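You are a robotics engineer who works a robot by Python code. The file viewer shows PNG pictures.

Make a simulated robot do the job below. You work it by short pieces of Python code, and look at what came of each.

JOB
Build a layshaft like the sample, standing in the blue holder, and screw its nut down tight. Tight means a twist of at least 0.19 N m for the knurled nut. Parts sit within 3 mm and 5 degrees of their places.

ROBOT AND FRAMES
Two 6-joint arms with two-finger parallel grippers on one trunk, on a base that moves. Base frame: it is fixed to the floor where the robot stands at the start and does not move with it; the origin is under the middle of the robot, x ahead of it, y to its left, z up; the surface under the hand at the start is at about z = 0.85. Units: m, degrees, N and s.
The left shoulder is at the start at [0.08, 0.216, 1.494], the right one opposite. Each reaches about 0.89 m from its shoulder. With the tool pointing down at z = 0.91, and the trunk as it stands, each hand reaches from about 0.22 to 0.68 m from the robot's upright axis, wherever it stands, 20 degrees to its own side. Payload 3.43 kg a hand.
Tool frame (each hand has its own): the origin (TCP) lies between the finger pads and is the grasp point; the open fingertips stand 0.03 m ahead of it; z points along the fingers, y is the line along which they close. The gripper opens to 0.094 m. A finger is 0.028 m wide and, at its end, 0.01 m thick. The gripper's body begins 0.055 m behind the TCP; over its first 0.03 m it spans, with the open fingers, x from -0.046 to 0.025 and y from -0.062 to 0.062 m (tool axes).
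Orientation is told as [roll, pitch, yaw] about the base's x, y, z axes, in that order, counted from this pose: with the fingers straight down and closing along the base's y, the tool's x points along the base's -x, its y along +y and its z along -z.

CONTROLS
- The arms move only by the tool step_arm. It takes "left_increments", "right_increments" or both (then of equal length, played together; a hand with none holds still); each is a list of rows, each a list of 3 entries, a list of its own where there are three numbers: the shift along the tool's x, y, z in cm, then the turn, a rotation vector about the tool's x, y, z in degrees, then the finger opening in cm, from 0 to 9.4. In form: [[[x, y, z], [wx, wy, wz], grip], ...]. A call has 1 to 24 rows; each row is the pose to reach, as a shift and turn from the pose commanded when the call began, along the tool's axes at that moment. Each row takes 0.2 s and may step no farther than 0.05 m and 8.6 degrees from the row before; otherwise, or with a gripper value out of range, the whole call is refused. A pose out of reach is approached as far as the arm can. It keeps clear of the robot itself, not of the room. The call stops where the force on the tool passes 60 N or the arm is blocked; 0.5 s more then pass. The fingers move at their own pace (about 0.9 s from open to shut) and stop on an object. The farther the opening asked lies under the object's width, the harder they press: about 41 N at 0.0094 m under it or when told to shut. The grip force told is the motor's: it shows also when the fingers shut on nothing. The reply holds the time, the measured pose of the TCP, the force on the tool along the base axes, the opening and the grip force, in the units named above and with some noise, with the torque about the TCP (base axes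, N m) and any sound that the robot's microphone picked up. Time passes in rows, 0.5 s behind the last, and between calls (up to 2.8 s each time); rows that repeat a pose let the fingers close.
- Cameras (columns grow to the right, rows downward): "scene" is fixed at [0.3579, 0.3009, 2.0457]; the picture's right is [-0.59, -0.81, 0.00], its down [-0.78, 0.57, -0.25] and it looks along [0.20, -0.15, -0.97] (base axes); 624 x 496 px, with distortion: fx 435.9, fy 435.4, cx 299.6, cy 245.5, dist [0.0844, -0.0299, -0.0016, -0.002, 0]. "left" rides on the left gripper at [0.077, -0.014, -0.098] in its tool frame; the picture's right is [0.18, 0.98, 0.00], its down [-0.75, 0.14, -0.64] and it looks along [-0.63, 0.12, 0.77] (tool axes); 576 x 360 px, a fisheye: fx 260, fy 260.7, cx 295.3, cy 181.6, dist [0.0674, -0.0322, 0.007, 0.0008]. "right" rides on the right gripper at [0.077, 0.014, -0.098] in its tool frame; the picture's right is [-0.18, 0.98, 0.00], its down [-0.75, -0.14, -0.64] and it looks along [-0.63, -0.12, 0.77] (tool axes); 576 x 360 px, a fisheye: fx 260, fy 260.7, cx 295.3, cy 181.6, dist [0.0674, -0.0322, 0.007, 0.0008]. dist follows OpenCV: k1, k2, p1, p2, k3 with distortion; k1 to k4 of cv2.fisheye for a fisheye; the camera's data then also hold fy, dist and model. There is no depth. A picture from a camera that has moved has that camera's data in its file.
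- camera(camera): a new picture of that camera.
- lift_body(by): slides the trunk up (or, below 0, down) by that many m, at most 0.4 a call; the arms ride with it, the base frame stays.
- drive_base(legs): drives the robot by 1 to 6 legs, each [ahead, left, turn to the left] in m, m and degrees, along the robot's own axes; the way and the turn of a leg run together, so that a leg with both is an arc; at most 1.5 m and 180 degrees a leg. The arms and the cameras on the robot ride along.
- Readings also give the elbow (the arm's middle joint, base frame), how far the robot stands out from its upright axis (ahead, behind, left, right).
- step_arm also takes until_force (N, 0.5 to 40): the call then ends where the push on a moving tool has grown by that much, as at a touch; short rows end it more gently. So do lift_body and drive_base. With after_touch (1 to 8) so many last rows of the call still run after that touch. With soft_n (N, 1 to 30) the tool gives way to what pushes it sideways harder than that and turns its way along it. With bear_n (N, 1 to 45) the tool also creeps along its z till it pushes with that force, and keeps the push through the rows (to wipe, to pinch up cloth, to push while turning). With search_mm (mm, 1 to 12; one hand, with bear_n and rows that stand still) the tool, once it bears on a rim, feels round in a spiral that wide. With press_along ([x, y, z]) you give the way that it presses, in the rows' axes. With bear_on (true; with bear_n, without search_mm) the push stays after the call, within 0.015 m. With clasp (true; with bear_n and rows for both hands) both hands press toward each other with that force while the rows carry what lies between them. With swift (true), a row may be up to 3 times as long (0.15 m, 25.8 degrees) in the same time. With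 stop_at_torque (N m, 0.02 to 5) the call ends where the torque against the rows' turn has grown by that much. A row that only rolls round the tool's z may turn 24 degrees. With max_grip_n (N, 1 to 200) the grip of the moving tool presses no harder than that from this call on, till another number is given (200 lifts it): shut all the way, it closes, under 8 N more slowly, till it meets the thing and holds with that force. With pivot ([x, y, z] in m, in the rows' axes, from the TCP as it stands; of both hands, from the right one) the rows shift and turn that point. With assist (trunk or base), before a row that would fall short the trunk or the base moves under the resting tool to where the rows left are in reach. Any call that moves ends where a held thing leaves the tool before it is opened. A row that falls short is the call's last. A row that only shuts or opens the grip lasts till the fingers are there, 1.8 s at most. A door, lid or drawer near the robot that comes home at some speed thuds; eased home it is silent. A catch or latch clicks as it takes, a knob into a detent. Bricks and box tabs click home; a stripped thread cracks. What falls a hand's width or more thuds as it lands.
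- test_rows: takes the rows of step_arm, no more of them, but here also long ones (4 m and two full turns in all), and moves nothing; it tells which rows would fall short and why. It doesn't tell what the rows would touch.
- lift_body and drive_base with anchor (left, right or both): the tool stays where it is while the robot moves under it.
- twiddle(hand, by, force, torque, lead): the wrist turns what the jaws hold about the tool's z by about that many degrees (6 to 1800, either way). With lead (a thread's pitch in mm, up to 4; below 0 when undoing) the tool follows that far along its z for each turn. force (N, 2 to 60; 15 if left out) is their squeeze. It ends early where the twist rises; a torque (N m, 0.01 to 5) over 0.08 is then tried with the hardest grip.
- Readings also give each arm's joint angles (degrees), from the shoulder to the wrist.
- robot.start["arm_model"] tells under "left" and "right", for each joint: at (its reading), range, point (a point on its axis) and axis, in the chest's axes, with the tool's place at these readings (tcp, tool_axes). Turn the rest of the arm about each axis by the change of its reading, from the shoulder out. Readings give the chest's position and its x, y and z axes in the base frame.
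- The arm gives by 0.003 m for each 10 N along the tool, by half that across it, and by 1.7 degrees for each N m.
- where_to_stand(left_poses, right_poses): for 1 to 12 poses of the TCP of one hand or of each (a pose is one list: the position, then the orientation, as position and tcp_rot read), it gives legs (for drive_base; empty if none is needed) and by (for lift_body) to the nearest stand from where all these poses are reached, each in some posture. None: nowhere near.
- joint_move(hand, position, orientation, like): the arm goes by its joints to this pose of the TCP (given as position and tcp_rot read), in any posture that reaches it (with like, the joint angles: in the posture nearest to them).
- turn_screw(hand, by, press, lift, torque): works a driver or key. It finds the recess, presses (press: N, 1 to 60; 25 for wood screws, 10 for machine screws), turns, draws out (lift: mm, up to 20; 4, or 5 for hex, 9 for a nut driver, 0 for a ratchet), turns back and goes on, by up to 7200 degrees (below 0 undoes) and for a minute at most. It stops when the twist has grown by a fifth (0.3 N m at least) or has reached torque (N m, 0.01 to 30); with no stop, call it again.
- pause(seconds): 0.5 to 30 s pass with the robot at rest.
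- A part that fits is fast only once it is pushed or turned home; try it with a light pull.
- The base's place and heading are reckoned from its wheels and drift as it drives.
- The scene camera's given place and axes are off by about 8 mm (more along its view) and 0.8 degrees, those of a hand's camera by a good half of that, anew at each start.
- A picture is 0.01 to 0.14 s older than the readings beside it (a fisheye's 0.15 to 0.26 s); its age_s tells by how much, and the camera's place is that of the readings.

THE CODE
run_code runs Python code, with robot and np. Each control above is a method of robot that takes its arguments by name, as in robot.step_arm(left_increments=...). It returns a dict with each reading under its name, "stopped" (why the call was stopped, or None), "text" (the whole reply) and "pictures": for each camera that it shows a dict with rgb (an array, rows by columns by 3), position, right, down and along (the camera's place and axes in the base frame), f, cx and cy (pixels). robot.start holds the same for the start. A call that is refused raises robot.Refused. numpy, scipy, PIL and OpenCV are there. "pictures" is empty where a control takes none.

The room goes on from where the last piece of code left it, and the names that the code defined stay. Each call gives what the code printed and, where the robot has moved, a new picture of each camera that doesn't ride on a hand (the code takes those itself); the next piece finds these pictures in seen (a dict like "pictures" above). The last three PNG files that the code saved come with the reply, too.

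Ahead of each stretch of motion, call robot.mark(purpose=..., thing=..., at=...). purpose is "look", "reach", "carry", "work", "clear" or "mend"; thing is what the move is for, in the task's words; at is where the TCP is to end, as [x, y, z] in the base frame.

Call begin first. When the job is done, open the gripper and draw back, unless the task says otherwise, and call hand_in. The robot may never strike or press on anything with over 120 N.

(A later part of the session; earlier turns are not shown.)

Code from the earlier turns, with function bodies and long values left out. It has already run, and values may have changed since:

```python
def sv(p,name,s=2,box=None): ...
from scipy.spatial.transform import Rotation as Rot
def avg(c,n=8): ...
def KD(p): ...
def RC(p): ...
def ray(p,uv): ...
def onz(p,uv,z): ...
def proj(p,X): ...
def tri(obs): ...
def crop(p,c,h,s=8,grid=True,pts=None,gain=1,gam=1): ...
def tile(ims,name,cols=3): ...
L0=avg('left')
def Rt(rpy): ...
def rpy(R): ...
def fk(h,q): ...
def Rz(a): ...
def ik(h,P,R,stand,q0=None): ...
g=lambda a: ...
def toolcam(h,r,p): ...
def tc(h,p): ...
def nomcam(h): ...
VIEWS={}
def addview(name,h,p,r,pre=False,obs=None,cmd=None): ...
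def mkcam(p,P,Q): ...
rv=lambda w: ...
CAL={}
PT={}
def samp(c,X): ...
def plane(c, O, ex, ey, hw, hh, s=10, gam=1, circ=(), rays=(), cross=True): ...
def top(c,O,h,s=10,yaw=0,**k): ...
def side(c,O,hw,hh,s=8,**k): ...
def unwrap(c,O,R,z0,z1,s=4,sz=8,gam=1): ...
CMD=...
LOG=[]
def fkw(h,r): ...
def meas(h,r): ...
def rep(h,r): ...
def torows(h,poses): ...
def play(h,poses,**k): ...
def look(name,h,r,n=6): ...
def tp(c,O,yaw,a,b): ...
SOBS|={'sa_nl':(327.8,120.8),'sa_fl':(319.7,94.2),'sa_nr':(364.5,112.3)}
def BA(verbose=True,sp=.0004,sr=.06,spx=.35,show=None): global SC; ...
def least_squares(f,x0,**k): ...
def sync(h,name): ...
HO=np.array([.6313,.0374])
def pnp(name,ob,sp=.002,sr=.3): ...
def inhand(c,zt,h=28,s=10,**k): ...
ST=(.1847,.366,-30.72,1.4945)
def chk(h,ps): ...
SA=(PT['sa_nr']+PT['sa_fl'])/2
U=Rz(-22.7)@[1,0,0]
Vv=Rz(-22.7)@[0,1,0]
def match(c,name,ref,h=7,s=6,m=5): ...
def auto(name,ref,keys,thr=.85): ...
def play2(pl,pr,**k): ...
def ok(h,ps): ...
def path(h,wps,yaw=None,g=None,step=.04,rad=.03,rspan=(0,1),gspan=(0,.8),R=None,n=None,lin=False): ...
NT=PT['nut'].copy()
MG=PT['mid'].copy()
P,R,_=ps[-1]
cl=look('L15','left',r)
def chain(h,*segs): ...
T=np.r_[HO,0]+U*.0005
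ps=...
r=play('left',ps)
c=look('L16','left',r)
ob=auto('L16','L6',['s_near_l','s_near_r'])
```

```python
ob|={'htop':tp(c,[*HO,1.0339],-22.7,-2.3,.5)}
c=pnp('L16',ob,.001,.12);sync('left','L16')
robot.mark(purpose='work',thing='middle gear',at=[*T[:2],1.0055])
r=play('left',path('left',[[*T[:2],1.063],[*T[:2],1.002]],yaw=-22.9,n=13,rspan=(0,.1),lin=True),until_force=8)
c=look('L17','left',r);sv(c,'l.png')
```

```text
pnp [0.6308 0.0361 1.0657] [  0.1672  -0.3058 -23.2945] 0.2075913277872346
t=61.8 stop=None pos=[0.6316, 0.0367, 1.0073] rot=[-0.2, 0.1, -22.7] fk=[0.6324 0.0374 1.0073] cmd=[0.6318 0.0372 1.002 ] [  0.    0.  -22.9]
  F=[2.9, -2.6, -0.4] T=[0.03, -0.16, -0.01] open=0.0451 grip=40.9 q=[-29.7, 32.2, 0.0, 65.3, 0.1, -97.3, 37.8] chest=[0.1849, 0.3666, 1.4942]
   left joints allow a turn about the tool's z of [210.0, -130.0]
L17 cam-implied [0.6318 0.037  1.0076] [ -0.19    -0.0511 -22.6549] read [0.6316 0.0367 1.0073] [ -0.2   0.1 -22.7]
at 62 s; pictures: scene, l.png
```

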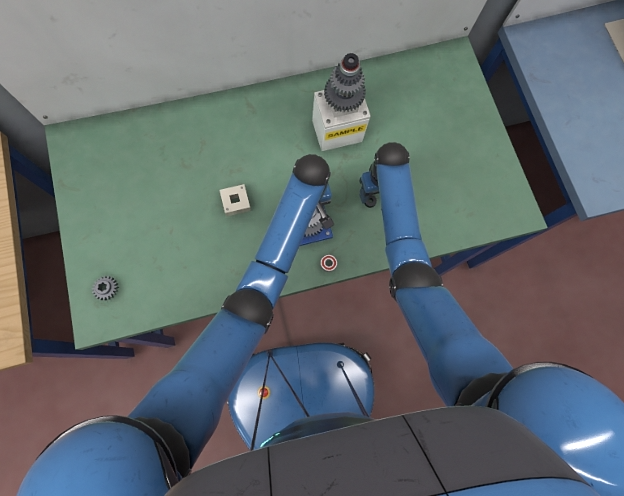

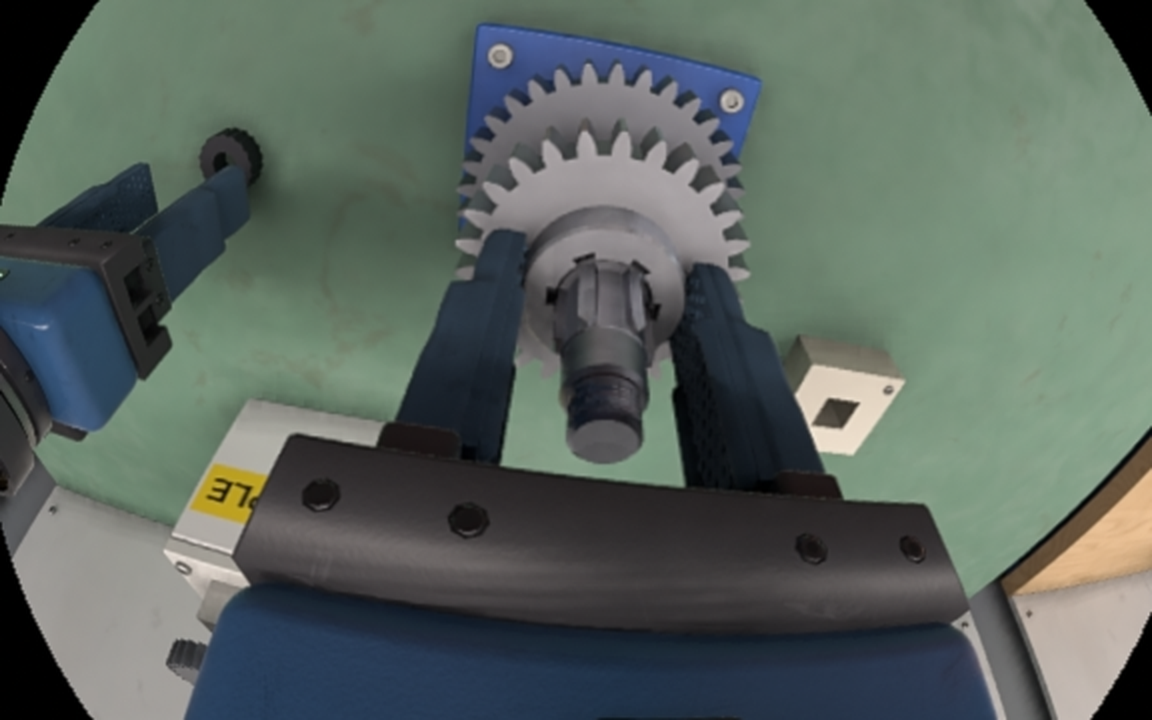

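```python
SG=PT['small'].copy()
CMD['left'][0]=np.array([.6314,.0374,1.0045])
P,R,_=CMD['left'];CMD['left'][2]=5.4
robot.mark(purpose='clear',thing='middle gear',at=[.665,.075,1.075])
ps=[(P,R,5.4)]+path('left',[[P[0],P[1],1.077],[.70,.10,1.075],[*SG[:2],.97],[*SG[:2],.928]],yaw=-10,rspan=(.25,.9),rad=.025,step=.042)
ok('left',ps)
robot.mark(purpose='reach',thing='small gear',at=[*SG[:2],.896])
r=play('left',ps)
c=look('L18','left',r);sv(c,'l.png')
tile([top(c,[*SG[:2],.8755],24,12,circ=[10,18],rays=np.arange(20,380,60),gam=.7),top(c,[*SG[:2],.8635],36,8,circ=[18,33],gam=.7)],'a1.png')
```

```text
elbow,wrist,roll [(65, -97, 38), (67, -99, 38), (72, -105, 38), (77, -110, 35), (78, -110, 31), (81, -111, 27), (86, -112, 24), (90, -112, 21), (93, -112, 18), (95, -112, 14), (97, -111, 11), (97, -110, 7), (97, -109, 2), (96, -108, -2), (94, -106, -6), (92, -104, -10), (88, -102, -14), (83, -99, -18), (78, -94, -19), (76, -92, -19), (76, -92, -19)]
every row is in reach
t=67.6 stop=None pos=[0.8118, 0.5843, 0.9266] rot=[0.0, 0.1, -10.1] fk=[0.8118 0.5833 0.9261] cmd=[0.8147 0.5818 0.928 ] [  0.   0. -10.]
  F=[0.3, 0.4, 0.1] T=[-0.03, 0.04, -0.02] open=0.0538 grip=0.0 q=[39.8, 16.1, 0.0, 76.0, -0.1, -92.3, -19.2] chest=[0.1847, 0.3665, 1.4941]
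   left joints allow a turn about the tool's z of [150.0, -190.0]
L18 cam-implied [0.8114 0.5848 0.9257] [-0.0425  0.229  -9.9825] read [0.8118 0.5843 0.9266] [  0.    0.1 -10.1]
at 68 s; pictures: scene, l.png, a1.png
```

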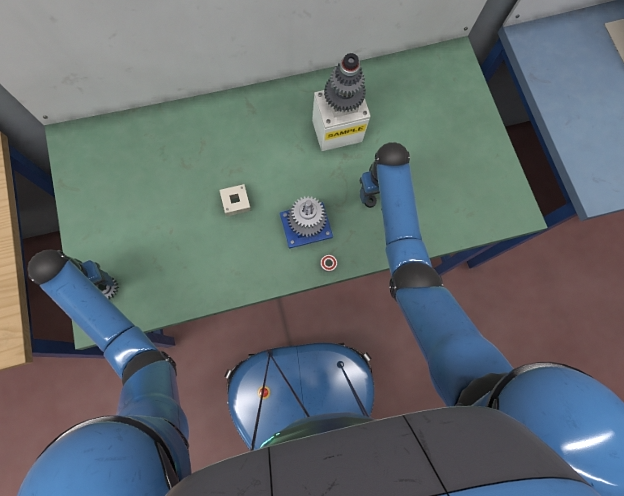

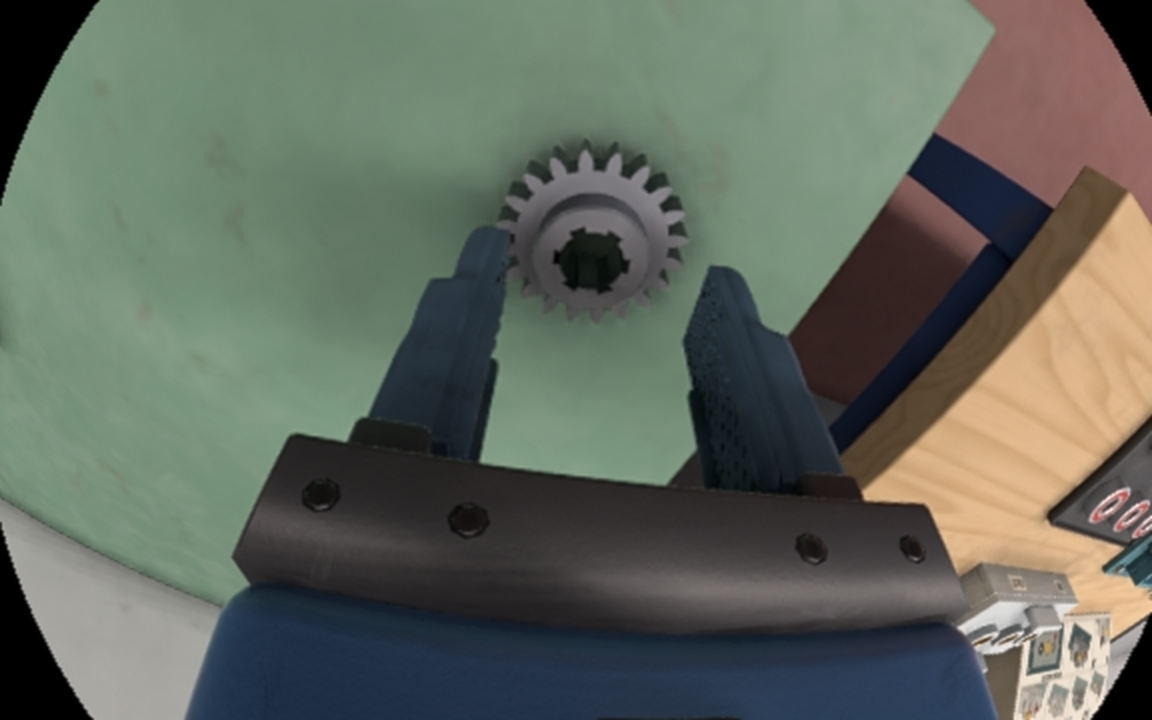

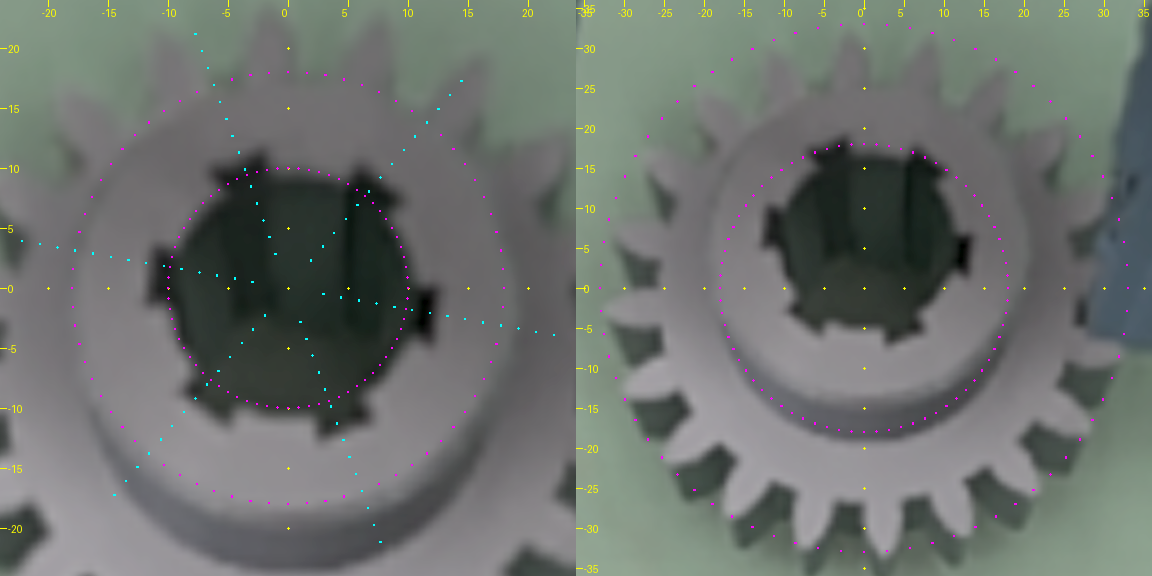

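```python
sync('left','L18');SG=np.array([.8140,.5815,.8755])
robot.mark(purpose='reach',thing='small gear',at=[*SG[:2],.8965])
ps=path('left',[[*SG[:2],.8962]],yaw=-8,g=4.8,n=4)[:-1];P,R,_=ps[-1];ps+=[(np.r_[SG[:2],.8962],Rt([0,0,-8]),2.4)]
r=play('left',ps)
cl=look('L19','left',r)
assert .033<r['left_opening']<.041
CMD['left'][0]=(CMD['left'][0]+cl['P'])/2
robot.mark(purpose='carry',thing='small gear',at=[*HO,1.032])
ps=ok('left',path('left',[[*SG[:2],.95],[.715,.085,1.089],[*HO,1.089]],yaw=-22.9,rad=.04,rspan=(.1,.85)))
r=play('left',ps)
c=look('L20','left',r);sv(c,'l.png')
ob=auto('L20','L6',['s_near_l','s_near_r'])|auto('L20','L4',['st1','st3','st4'])
print({k:((onz(c,u,PT[k][2])-PT[k])[:2]*1000).round(1) for k,u in ob.items()})
tile([inhand(c,.021,20,14,circ=[10,18.5],rays=np.arange(30,390,60),gam=.7),top(c,[*HO,1.0339],14,20,yaw=-22.7,circ=[6.5],gam=.7),top(c,[*HO,.8644],70,4,yaw=-22.7)],'a1.png',3)
```

```text
t=69.3 stop=None pos=[0.8142, 0.5797, 0.8967] rot=[-0.1, 0.1, -7.9] fk=[0.8146 0.5806 0.8974] cmd=[0.814  0.5815 0.8962] [ 0.  0. -8.]
  F=[-0.1, 0.0, 2.0] T=[0.1, 0.1, -0.01] open=0.037 grip=41.0 q=[39.5, 17.1, 0.0, 69.4, 0.1, -86.6, -16.6] chest=[0.1849, 0.3665, 1.4941]
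   left joints allow a turn about the tool's z of [150.0, -180.0]
L19 cam-implied [0.8139 0.5826 0.8971] [-0.0713  0.1325 -7.8401] read [0.8142 0.5797 0.8967] [-0.1  0.1 -7.9]
elbow,wrist,roll [(72, -89, -17), (78, -94, -16), (84, -99, -13), (88, -101, -10), (91, -103, -6), (93, -105, -2), (94, -107, 2), (95, -108, 6), (95, -110, 9), (94, -111, 13), (92, -112, 16), (90, -112, 19), (87, -112, 22), (83, -112, 24), (78, -111, 26), (76, -110, 30), (76, -111, 34), (77, -111, 36), (77, -111, 38), (77, -111, 38)]
every row is in reach
t=73.7 stop=None pos=[0.6349, 0.0361, 1.0897] rot=[-0.2, 0.3, -22.8] fk=[0.6338 0.035  1.0892] cmd=[0.6313 0.0374 1.089 ] [  0.    0.  -22.9]
  F=[1.1, -0.4, -2.7] T=[-0.02, -0.01, 0.02] open=0.037 grip=40.8 q=[-29.6, 34.8, 0.0, 75.7, 0.4, -110.6, 37.7] chest=[0.1854, 0.3663, 1.4941]
   left joints allow a turn about the tool's z of [210.0, -130.0]
L20 cam-implied [0.6355 0.0359 1.089 ] [ -0.273    0.2475 -22.741 ] read [0.6349 0.0361 1.0897] [ -0.2   0.3 -22.8]
matched ['s_near_l', 's_near_r']
matched ['st1', 'st3', 'st4']
{'s_near_l': array([0.8, 1. ]), 's_near_r': array([0.5, 1.2]), 'st1': array([0.8, 0.5]), 'st3': array([0.7, 0.7]), 'st4': array([0.5, 0.7])}
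at 74 s; pictures: scene, l.png, a1.png
```

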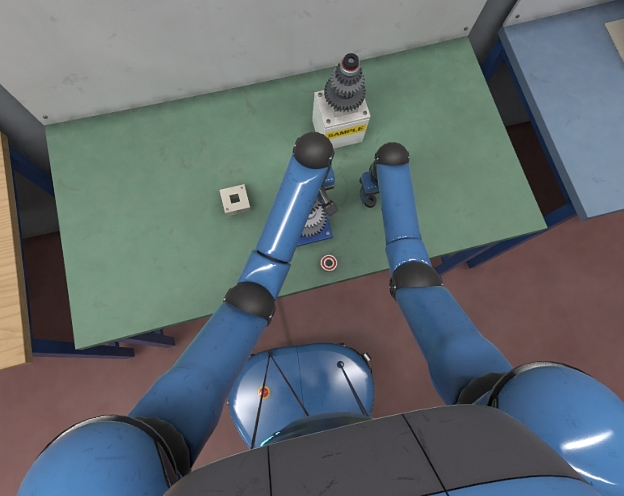

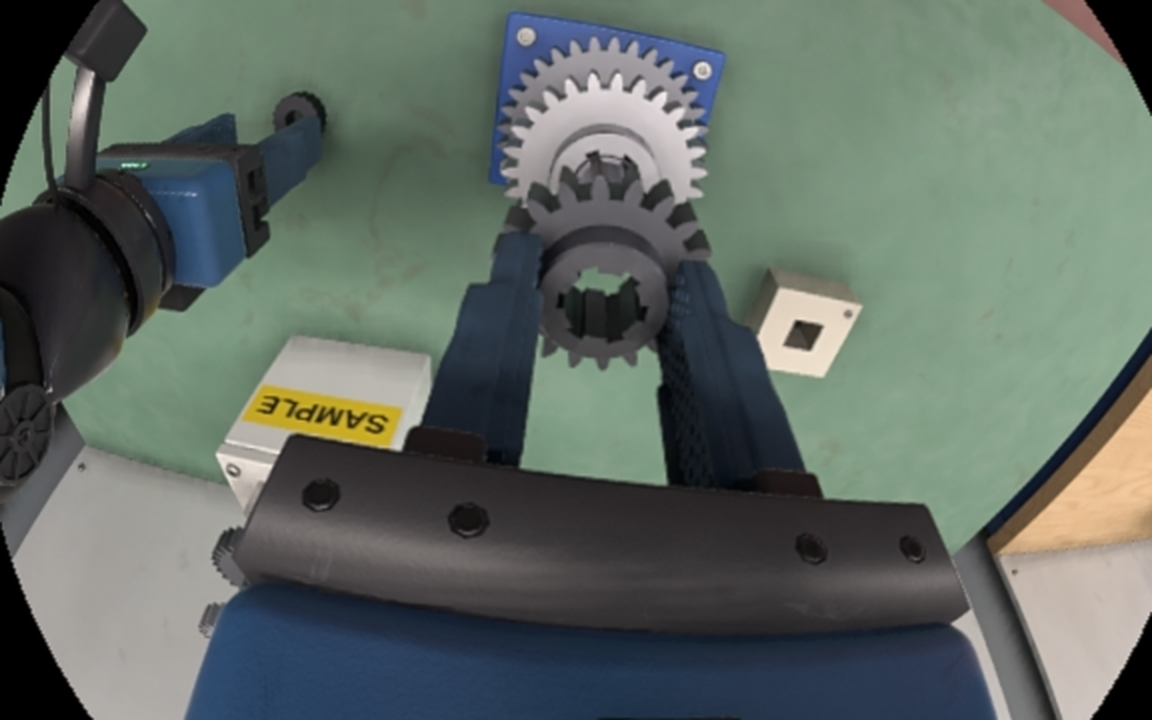

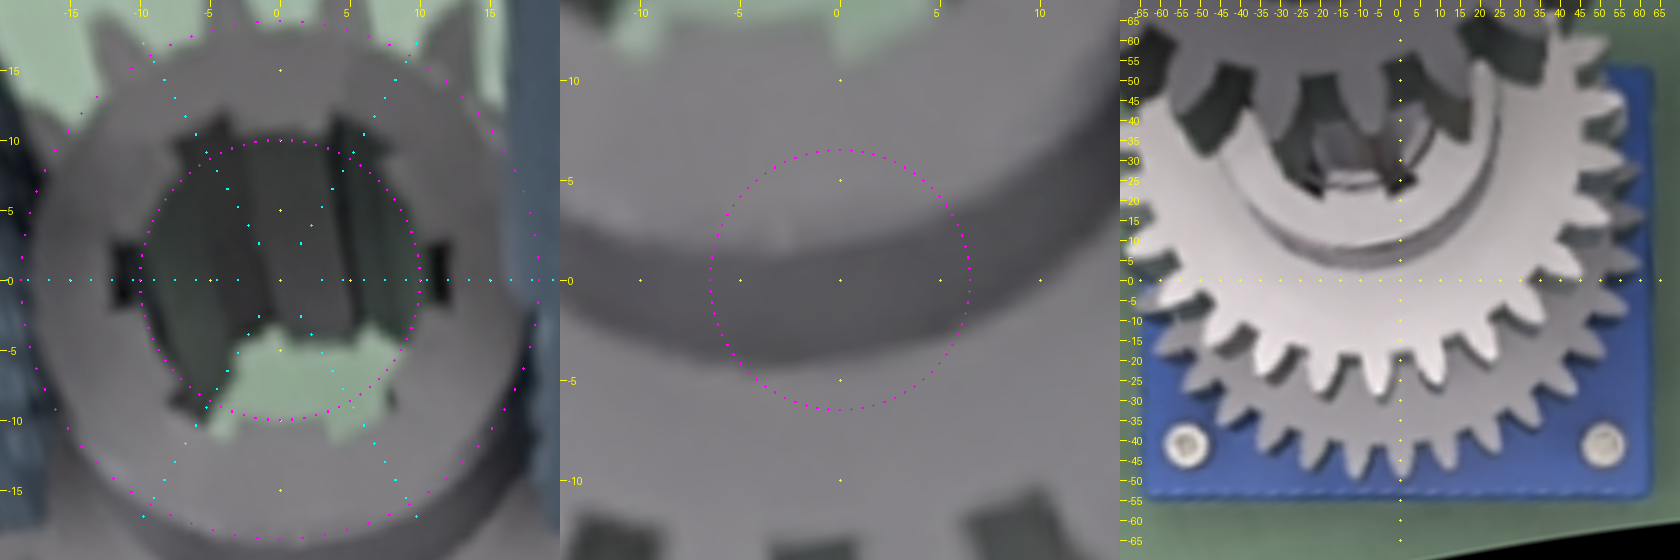

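```python
c=pnp('L20',ob,.001,.1);sync('left','L20')
T=np.r_[HO,0]-U*.0002
robot.mark(purpose='work',thing='small gear',at=[*T[:2],1.032])
r=play('left',path('left',[[*T[:2],1.0865],[*T[:2],1.029]],yaw=-22.9,n=13,rspan=(0,.07),lin=True,rad=.001),until_force=7)
c=look('L21','left',r);sv(c,'l.png')
```

```text
pnp [0.6346 0.0352 1.0896] [ -0.2675   0.2772 -22.7024] 0.08082422114299387
t=77.2 stop=stopped in row 13 (left hand): the force on the tool changed by as much as was asked; the commanded pose now lies on the row's line, as far along as the tool got pos=[0.631, 0.0368, 1.0335] rot=[0.1, -0.2, -22.8] fk=[0.6313 0.0373 1.0335] cmd=[0.6311 0.0375 1.029 ] [  0.    0.  -22.9]
  F=[-0.5, -0.7, -1.7] T=[-0.02, 0.01, -0.01] open=0.037 grip=41.3 q=[-29.9, 32.4, 0.0, 69.7, -0.2, -101.9, 37.8] chest=[0.1848, 0.3665, 1.494]
   left joints allow a turn about the tool's z of [210.0, -130.0]
   stopped in row 13 (left hand) the force on the tool changed by as much as was asked; the commanded pose now lies on the row's line, as far along as the tool got
L21 cam-implied [0.6309 0.0377 1.0326] [  0.0179  -0.2488 -22.7048] read [0.631  0.0368 1.0335] [  0.1  -0.2 -22.8]
at 77 s; pictures: scene, l.png
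```

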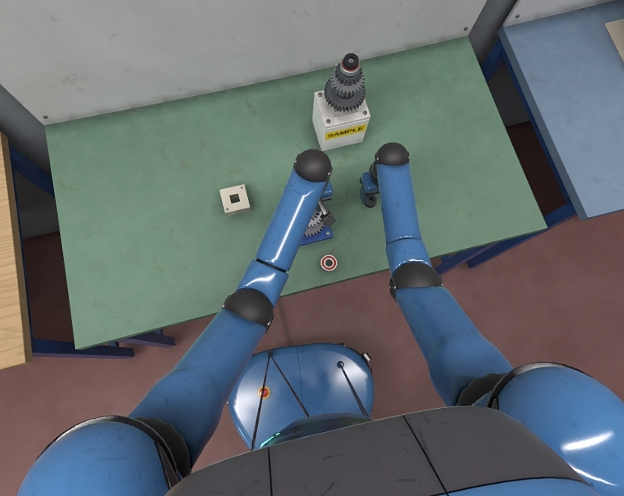

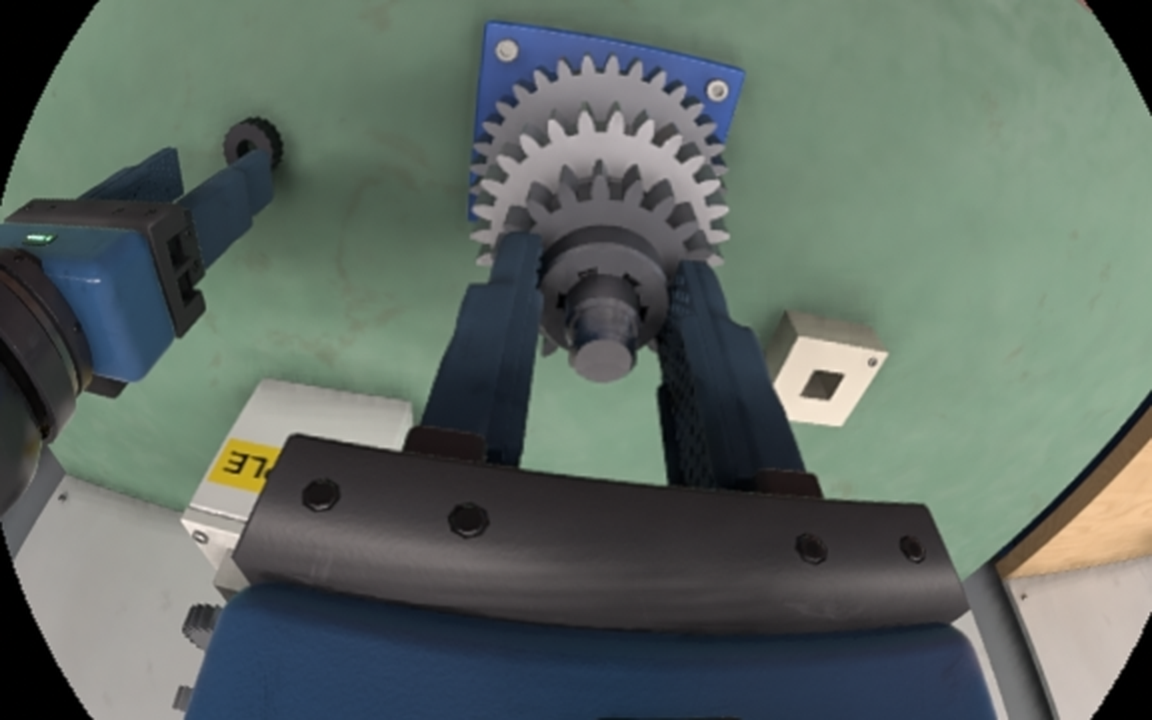

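```python
BR=onz(SC,SOBS['brg'],.861);print(BR,(BR-np.r_[HO,0])@U,(BR-np.r_[HO,0])@Vv)
Pr=np.array(r['right_position'])
tile([plane(c,Pr+[0,0,.09],U,[0,0,1],110,130,3,gam=.6),top(SC,BR,28,10,circ=[9,21]),side(SC,[*SA[:2],1.12],55,80,5,gam=.7)],'a1.png')
```

```text
[0.5036 0.0551 0.861 ] -0.12465855760325739 -0.03299304370216243
at 77 s; pictures: a1.png
```

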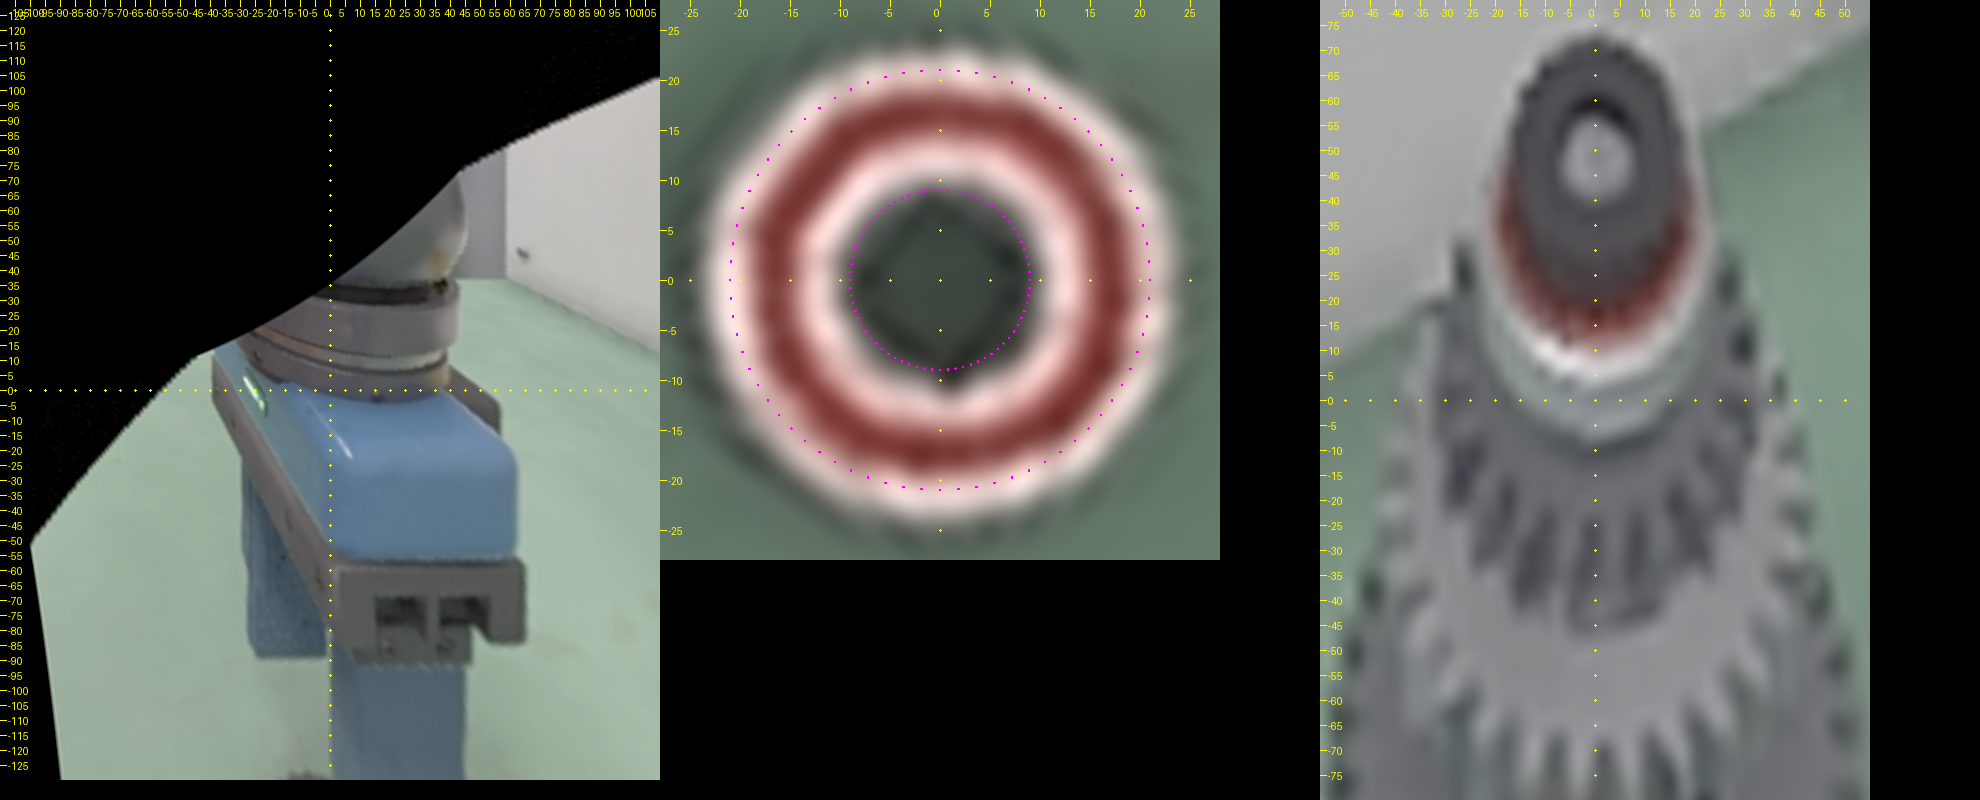

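```python
CMD['left'][0]=np.array([.631,.0373,1.033]);CMD['left'][1]=Rt([0,-.1,-22.8])
P,R,_=CMD['left'];CMD['left'][2]=5.2
robot.mark(purpose='reach',thing='bearing',at=[*BR[:2],.883])
ps=[(P,R,5.2)]+path('left',[P-U*.045+[0,0,.015],[*BR[:2],1.02],[*BR[:2],.915]],yaw=-22.7,g=6.0,rad=.03,step=.035)
r=play('left',ok('left',ps))
c=look('L22','left',r);sv(c,'l.png')
ob=auto('L22','L6',['s_near_l','s_near_r'],.7)
print({k:((onz(c,u,PT[k][2])-PT[k])[:2]*1000).round(1) for k,u in ob.items()})
tile([top(c,BR,28,10,circ=[9.5,22]),side(c,[*HO,.92],60,60,5,gam=.7),unwrap(c,BR,.022,.84,.87,3,14)],'a1.png')
```

```text
elbow,wrist,roll [(70, -102, 38), (73, -104, 38), (79, -107, 40), (83, -108, 43), (85, -108, 47), (85, -105, 50), (80, -100, 50), (74, -94, 50), (70, -90, 50), (68, -88, 50), (68, -88, 50)]
every row is in reach
t=80.2 stop=None pos=[0.5049, 0.0554, 0.9157] rot=[0.4, -0.1, -22.8] fk=[0.5048 0.0568 0.9147] cmd=[0.5036 0.0551 0.915 ] [  0.    0.  -22.7]
  F=[0.1, -0.1, 0.1] T=[-0.02, -0.01, -0.02] open=0.0605 grip=0.2 q=[-42.2, 20.3, 0.0, 67.8, -0.4, -88.3, 50.1] chest=[0.1849, 0.3665, 1.4941]
   left joints allow a turn about the tool's z of [220.0, -120.0]
L22 cam-implied [0.5048 0.0557 0.9143] [  0.3039  -0.1966 -22.7838] read [0.5049 0.0554 0.9157] [  0.4  -0.1 -22.8]
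matched []
{}
at 80 s; pictures: scene, l.png, a1.png
```

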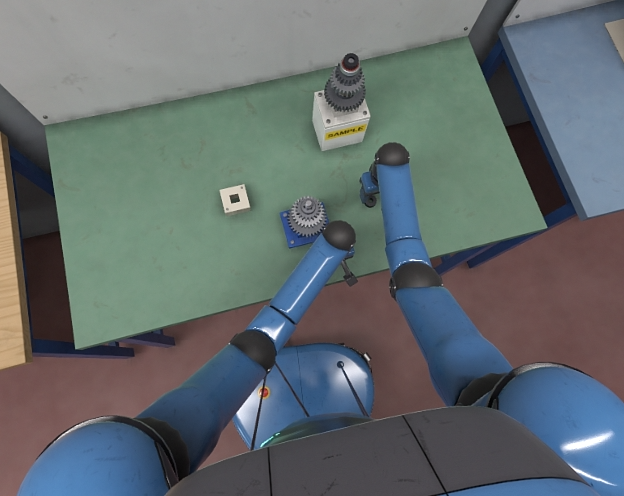

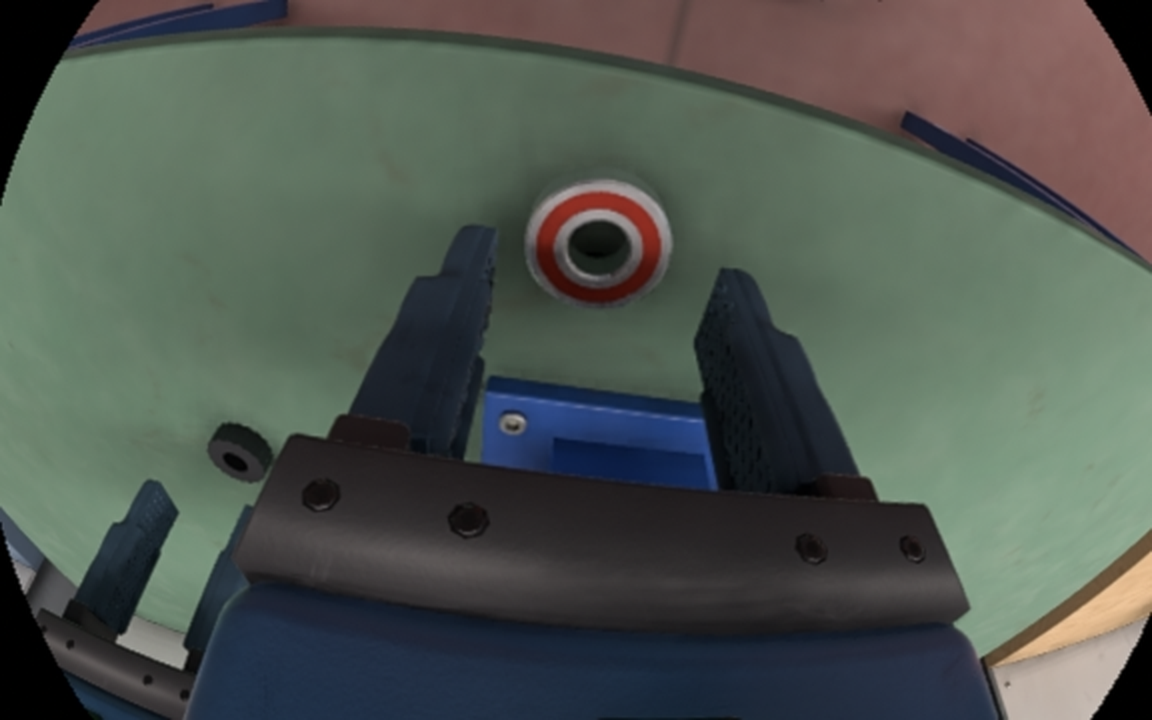

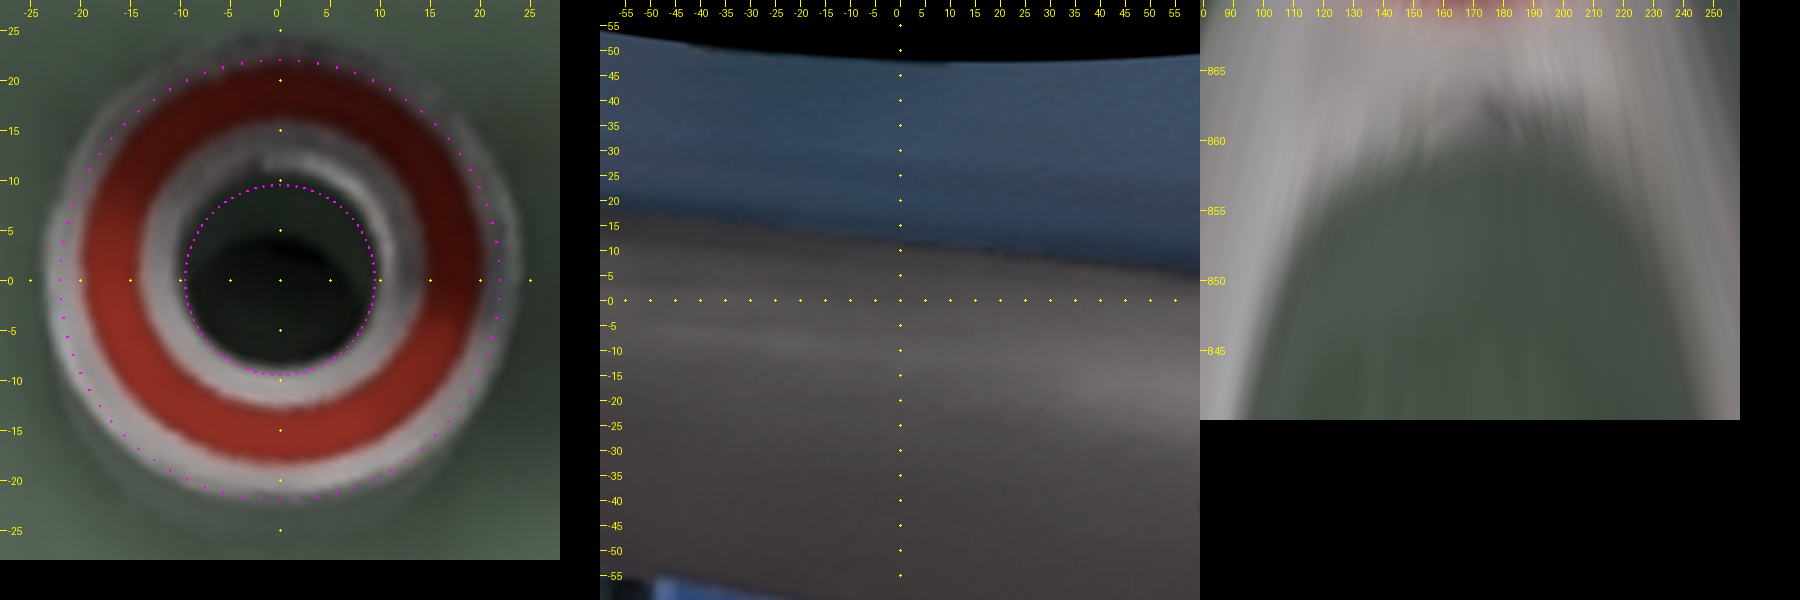

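```python
sync('left','L22');BR=np.array([.5046,.055,.862])
robot.mark(purpose='reach',thing='bearing',at=[*BR[:2],.8825])
ps=path('left',[[*BR[:2],.8825]],yaw=-22.7,g=5.7,n=4)[:-1];ps+=[(np.r_[BR[:2],.8825],Rt([0,0,-22.7]),3.4)]
r=play('left',ps)
cl=look('L23','left',r)
assert .042<r['left_opening']<.051
CMD['left'][0]=(CMD['left'][0]+cl['P'])/2
robot.mark(purpose='carry',thing='bearing',at=[*HO,1.045])
ps=ok('left',path('left',[[*BR[:2],1.0],[.575,.047,1.078],[*HO,1.076]],rad=.04,step=.035))
r=play('left',ps)
c=look('L24','left',r);sv(c,'l.png')
ob=auto('L24','L6',['s_near_l','s_near_r'])|auto('L24','L4',['st1','st3','st4'])
print({k:((onz(c,u,PT[k][2])-PT[k])[:2]*1000).round(1) for k,u in ob.items()})
c=pnp('L24',ob,.001,.1)
tile([inhand(c,.021,28,10,circ=[9.5,23.5],gam=.7),top(c,[*HO,1.0339],14,20,yaw=-22.7,circ=[6.5],gam=.7),top(c,[*HO,.9995],40,7,yaw=-22.7,circ=[33])],'a1.png',3)
```

```text
t=82.5 stop=None pos=[0.5045, 0.055, 0.8807] rot=[-0.1, 0.1, -22.6] fk=[0.5042 0.0548 0.8826] cmd=[0.5046 0.055  0.8825] [  0.    0.  -22.7]
  F=[-0.4, -0.5, -0.4] T=[0.03, 0.02, 0.0] open=0.0454 grip=41.5 q=[-42.1, 21.8, 0.0, 59.6, 0.1, -81.3, 50.0] chest=[0.1845, 0.3668, 1.4941]
   left joints allow a turn about the tool's z of [220.0, -120.0]
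L23 cam-implied [0.5049 0.0564 0.8809] [ -0.1446   0.0102 -22.7637] read [0.5045 0.055  0.8807] [ -0.1   0.1 -22.6]
elbow,wrist,roll [(62, -83, 50), (68, -88, 50), (74, -94, 50), (79, -99, 50), (83, -104, 49), (85, -107, 47), (85, -110, 45), (84, -112, 43), (80, -111, 40), (77, -110, 38), (75, -109, 38), (75, -109, 38)]
every row is in reach
t=85.2 stop=None pos=[0.6325, 0.0377, 1.0745] rot=[-0.1, 0.1, -22.6] fk=[0.6319 0.0378 1.0758] cmd=[0.6313 0.0374 1.076 ] [  0.    0.  -22.7]
  F=[-0.5, 0.4, -1.8] T=[-0.01, -0.01, -0.03] open=0.0454 grip=40.9 q=[-29.7, 33.6, 0.0, 75.3, 0.1, -108.8, 37.7] chest=[0.1848, 0.3664, 1.4941]
   left joints allow a turn about the tool's z of [210.0, -130.0]
L24 cam-implied [0.631  0.0385 1.0761] [ -0.0753   0.025  -22.7714] read [0.6325 0.0377 1.0745] [ -0.1   0.1 -22.6]
matched ['s_near_l', 's_near_r']
matched ['st1', 'st3', 'st4']
{'s_near_l': array([0. , 0.3]), 's_near_r': array([0.2, 0.3]), 'st1': array([-0.2,  0.2]), 'st3': array([-0.3,  0. ]), 'st4': array([-0.5,  0.2])}
pnp [0.6317 0.0378 1.0757] [ -0.0862   0.0587 -22.6963] 0.0798138439396711
at 85 s; pictures: scene, l.png, a1.png
```

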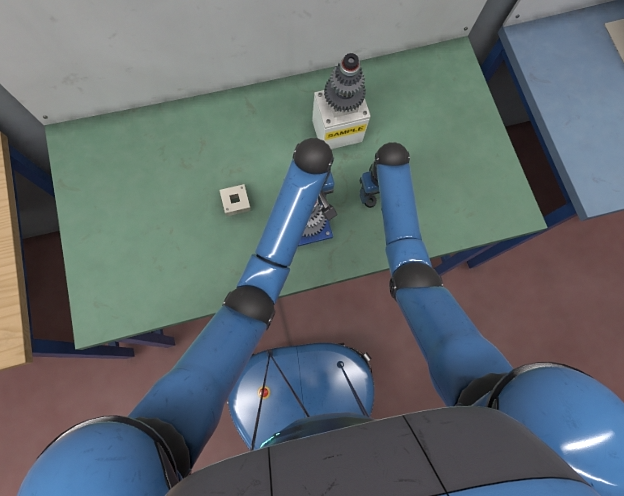

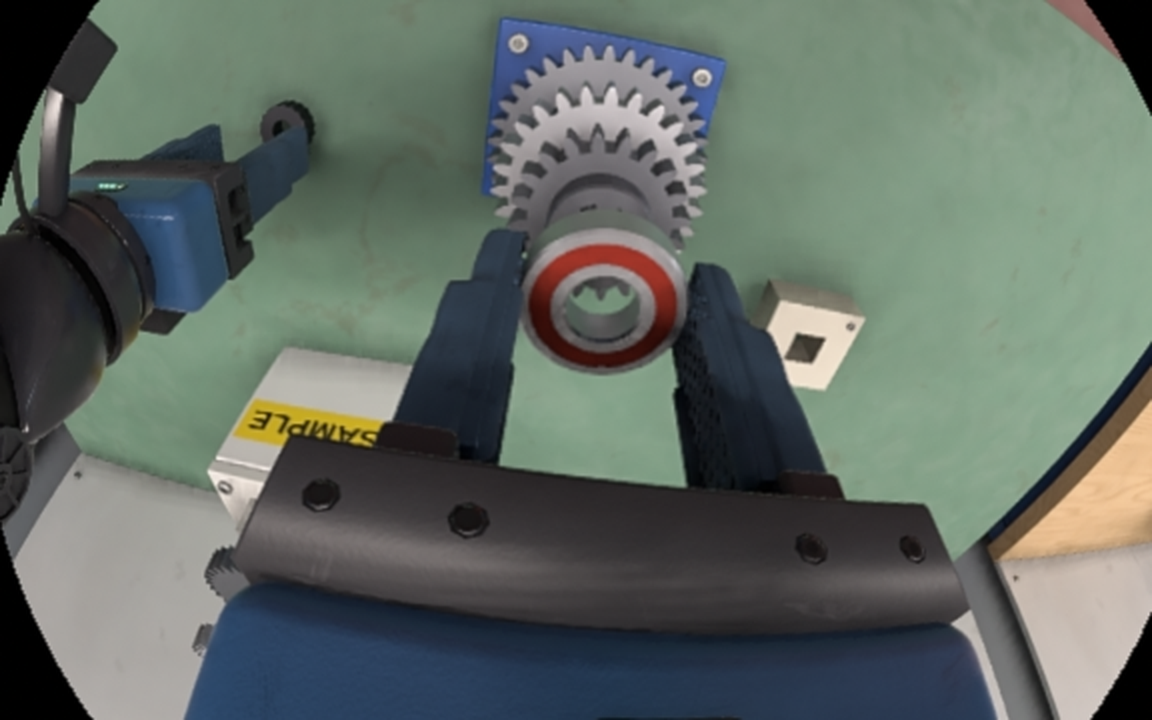

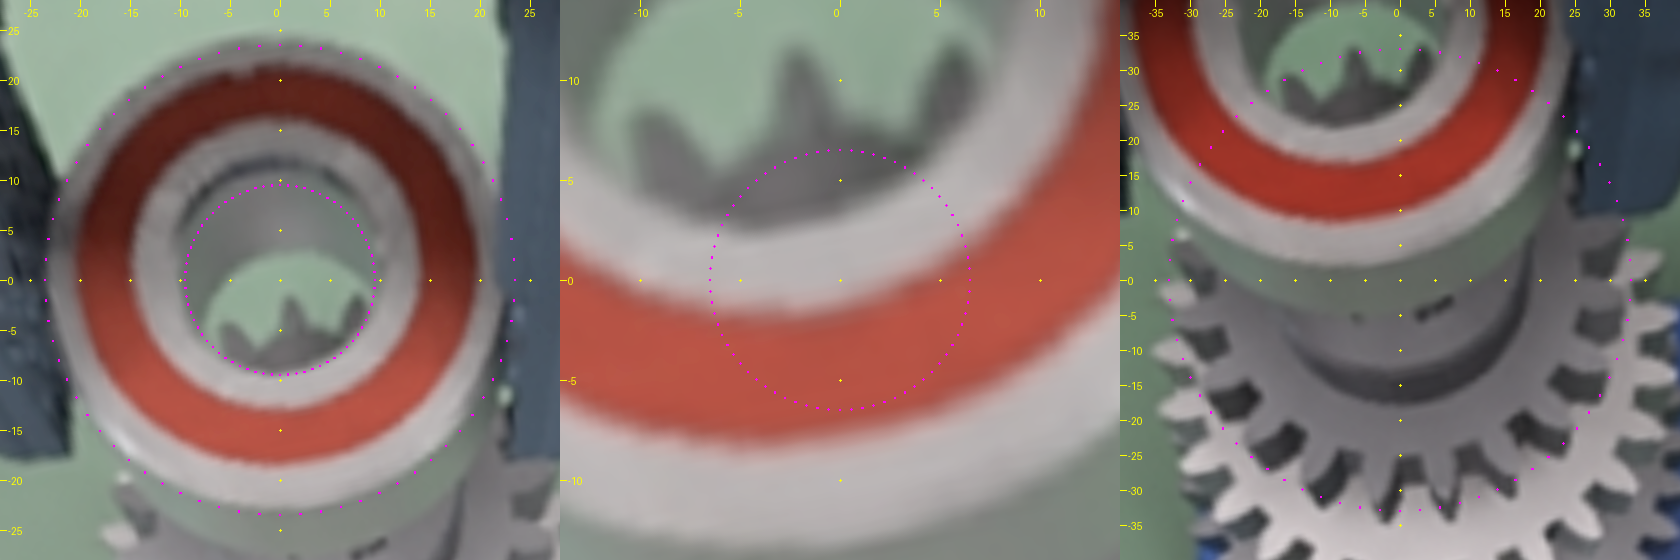

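```python
sync('left','L24')
T=np.r_[HO,0]-U*.0002
robot.mark(purpose='work',thing='bearing',at=[*T[:2],1.0435])
r=play('left',path('left',[[*T[:2],1.072],[*T[:2],1.036]],yaw=-22.7,n=10,rspan=(0,.1),lin=True,rad=.001),until_force=14)
c=look('L25','left',r);sv(c,'l.png')
tile([top(c,[*HO,1.025],28,10,yaw=-22.7,circ=[9.5,22.7],gam=.7),top(c,[*HO,1.0339],14,20,yaw=-22.7,circ=[6.5],gam=.7),side(c,[*HO,1.025],28,28,10,gam=.7)],'a1.png',3)
```

```text
t=87.9 stop=stopped in row 10 (left hand): the force on the tool changed by as much as was asked; the commanded pose now lies on the row's line, as far along as the tool got pos=[0.6321, 0.0381, 1.0435] rot=[0.0, -0.1, -22.7] fk=[0.6316 0.0378 1.0446] cmd=[0.6311 0.0375 1.036 ] [  0.    0.  -22.7]
  F=[2.6, 1.8, 1.5] T=[0.0, -0.06, 0.01] open=0.0454 grip=41.1 q=[-29.9, 32.8, 0.0, 71.0, -0.1, -103.7, 37.9] chest=[0.1851, 0.368, 1.494]
   left joints allow a turn about the tool's z of [210.0, -130.0]
   stopped in row 10 (left hand) the force on the tool changed by as much as was asked; the commanded pose now lies on the row's line, as far along as the tool got
L25 cam-implied [0.6319 0.038  1.0441] [ -0.0616  -0.0637 -22.6588] read [0.6321 0.0381 1.0435] [  0.   -0.1 -22.7]
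at 88 s; pictures: scene, l.png, a1.png
```

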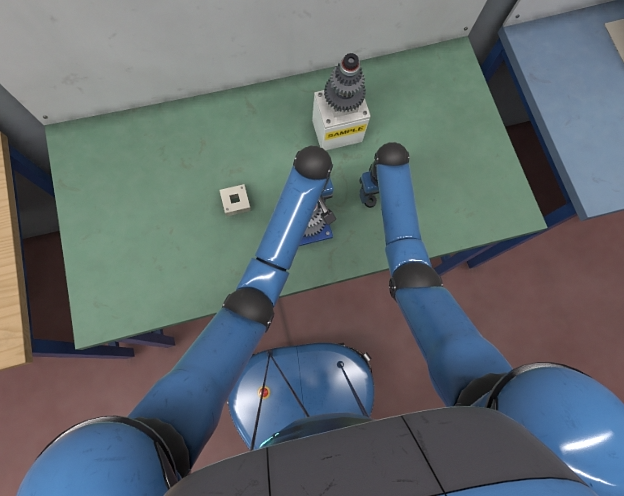

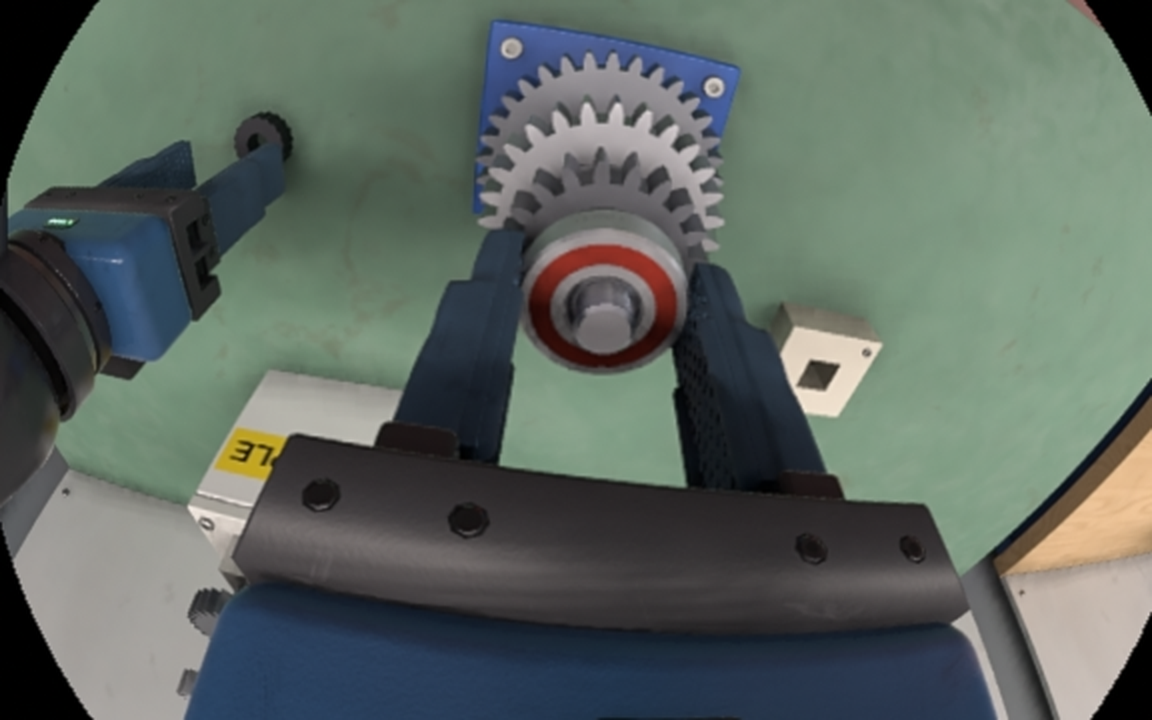

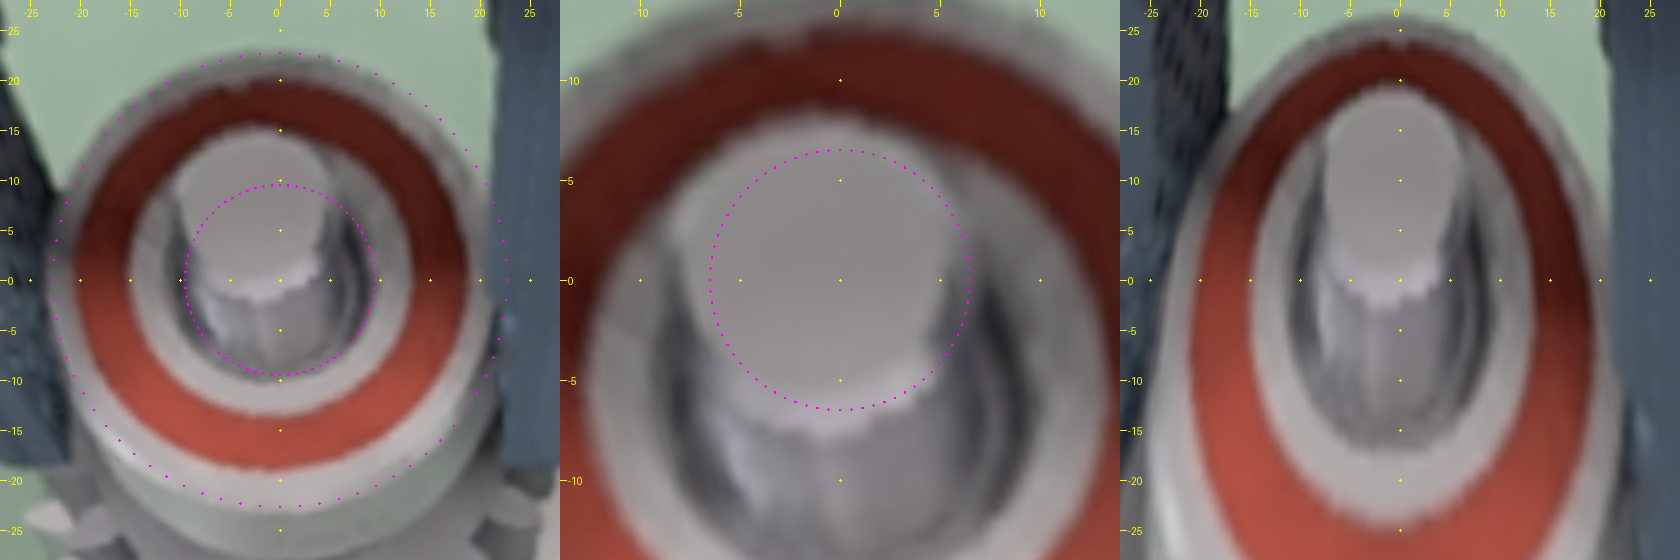

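```python
t,Q=CAL['left']
for u_,v_,z,yaw in [(-.08,.27,1.0,-22.7),(-.1,.26,1.01,-31),(-.12,.25,1.01,-31),(-.1,.25,1.02,-36)]:
    P=np.r_[HO,z]+U*u_+Vv*v_;R=Rt([0,0,yaw]);q=mkcam(L0,P+R@t,R@Q)
    print(P,proj(q,[[*HO,zz] for zz in(.89,.96,1.04,1.07)]).round().tolist(),ik('left',P,R,ST))
c8=VIEWS['R8']['cam'];cR=look('R9','right',r)
ob=auto('R9','L4',['s_near_r','s_far_r'],.6);print({k:((onz(cR,u,PT[k][2])-PT[k])[:2]*1000).round(1) for k,u in ob.items()})
print(np.mean([x[1]['right_position'] for x in LOG[-11:]],0),np.mean([x[1]['right_tcp_rot'] for x in LOG[-11:]],0))
tile([top(cR,NT,24,14,yaw=-22.9,gam=.5,circ=[7.5,17.5]),unwrap(VIEWS['L22']['cam'],NT,.0175,.84,.87,3,14,gam=.5)],'a1.png')
```

```text
[0.6617 0.3174 1.    ] [[59.0, 138.0], [21.0, 176.0], [-27.0, 235.0], [-45.0, 261.0]] (array([  -2.,    1.,    0.,  109.,    0., -110.,   10.]), np.float64(0.0))
[0.6394 0.3159 1.01  ] [[92.0, 174.0], [62.0, 213.0], [25.0, 271.0], [11.0, 296.0]] (array([  -5.,   -1.,    0.,  113.,    0., -112.,    4.]), np.float64(0.0))
[0.6171 0.3143 1.01  ] [[104.0, 186.0], [76.0, 226.0], [42.0, 284.0], [30.0, 309.0]] (array([  -7.,   -4.,   -0.,  116.,    0., -112.,    7.]), np.float64(0.0))
[0.6355 0.3066 1.02  ] [[113.0, 182.0], [86.0, 221.0], [53.0, 278.0], [40.0, 304.0]] (array([  -6.,   -0.,    0.,  114.,    0., -114.,    1.]), np.float64(0.0))
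R9 cam-implied [ 0.5751 -0.1564  0.9234] [  0.146   -0.0704 -22.9299] read [ 0.5766 -0.1568  0.9231] [  0.2  -0.1 -22.9]
matched ['s_far_r']
{'s_far_r': array([0.2, 2. ])}
[ 0.5766 -0.1572  0.9228] [  0.2  -0.1 -22.9]
at 88 s; pictures: a1.png
```

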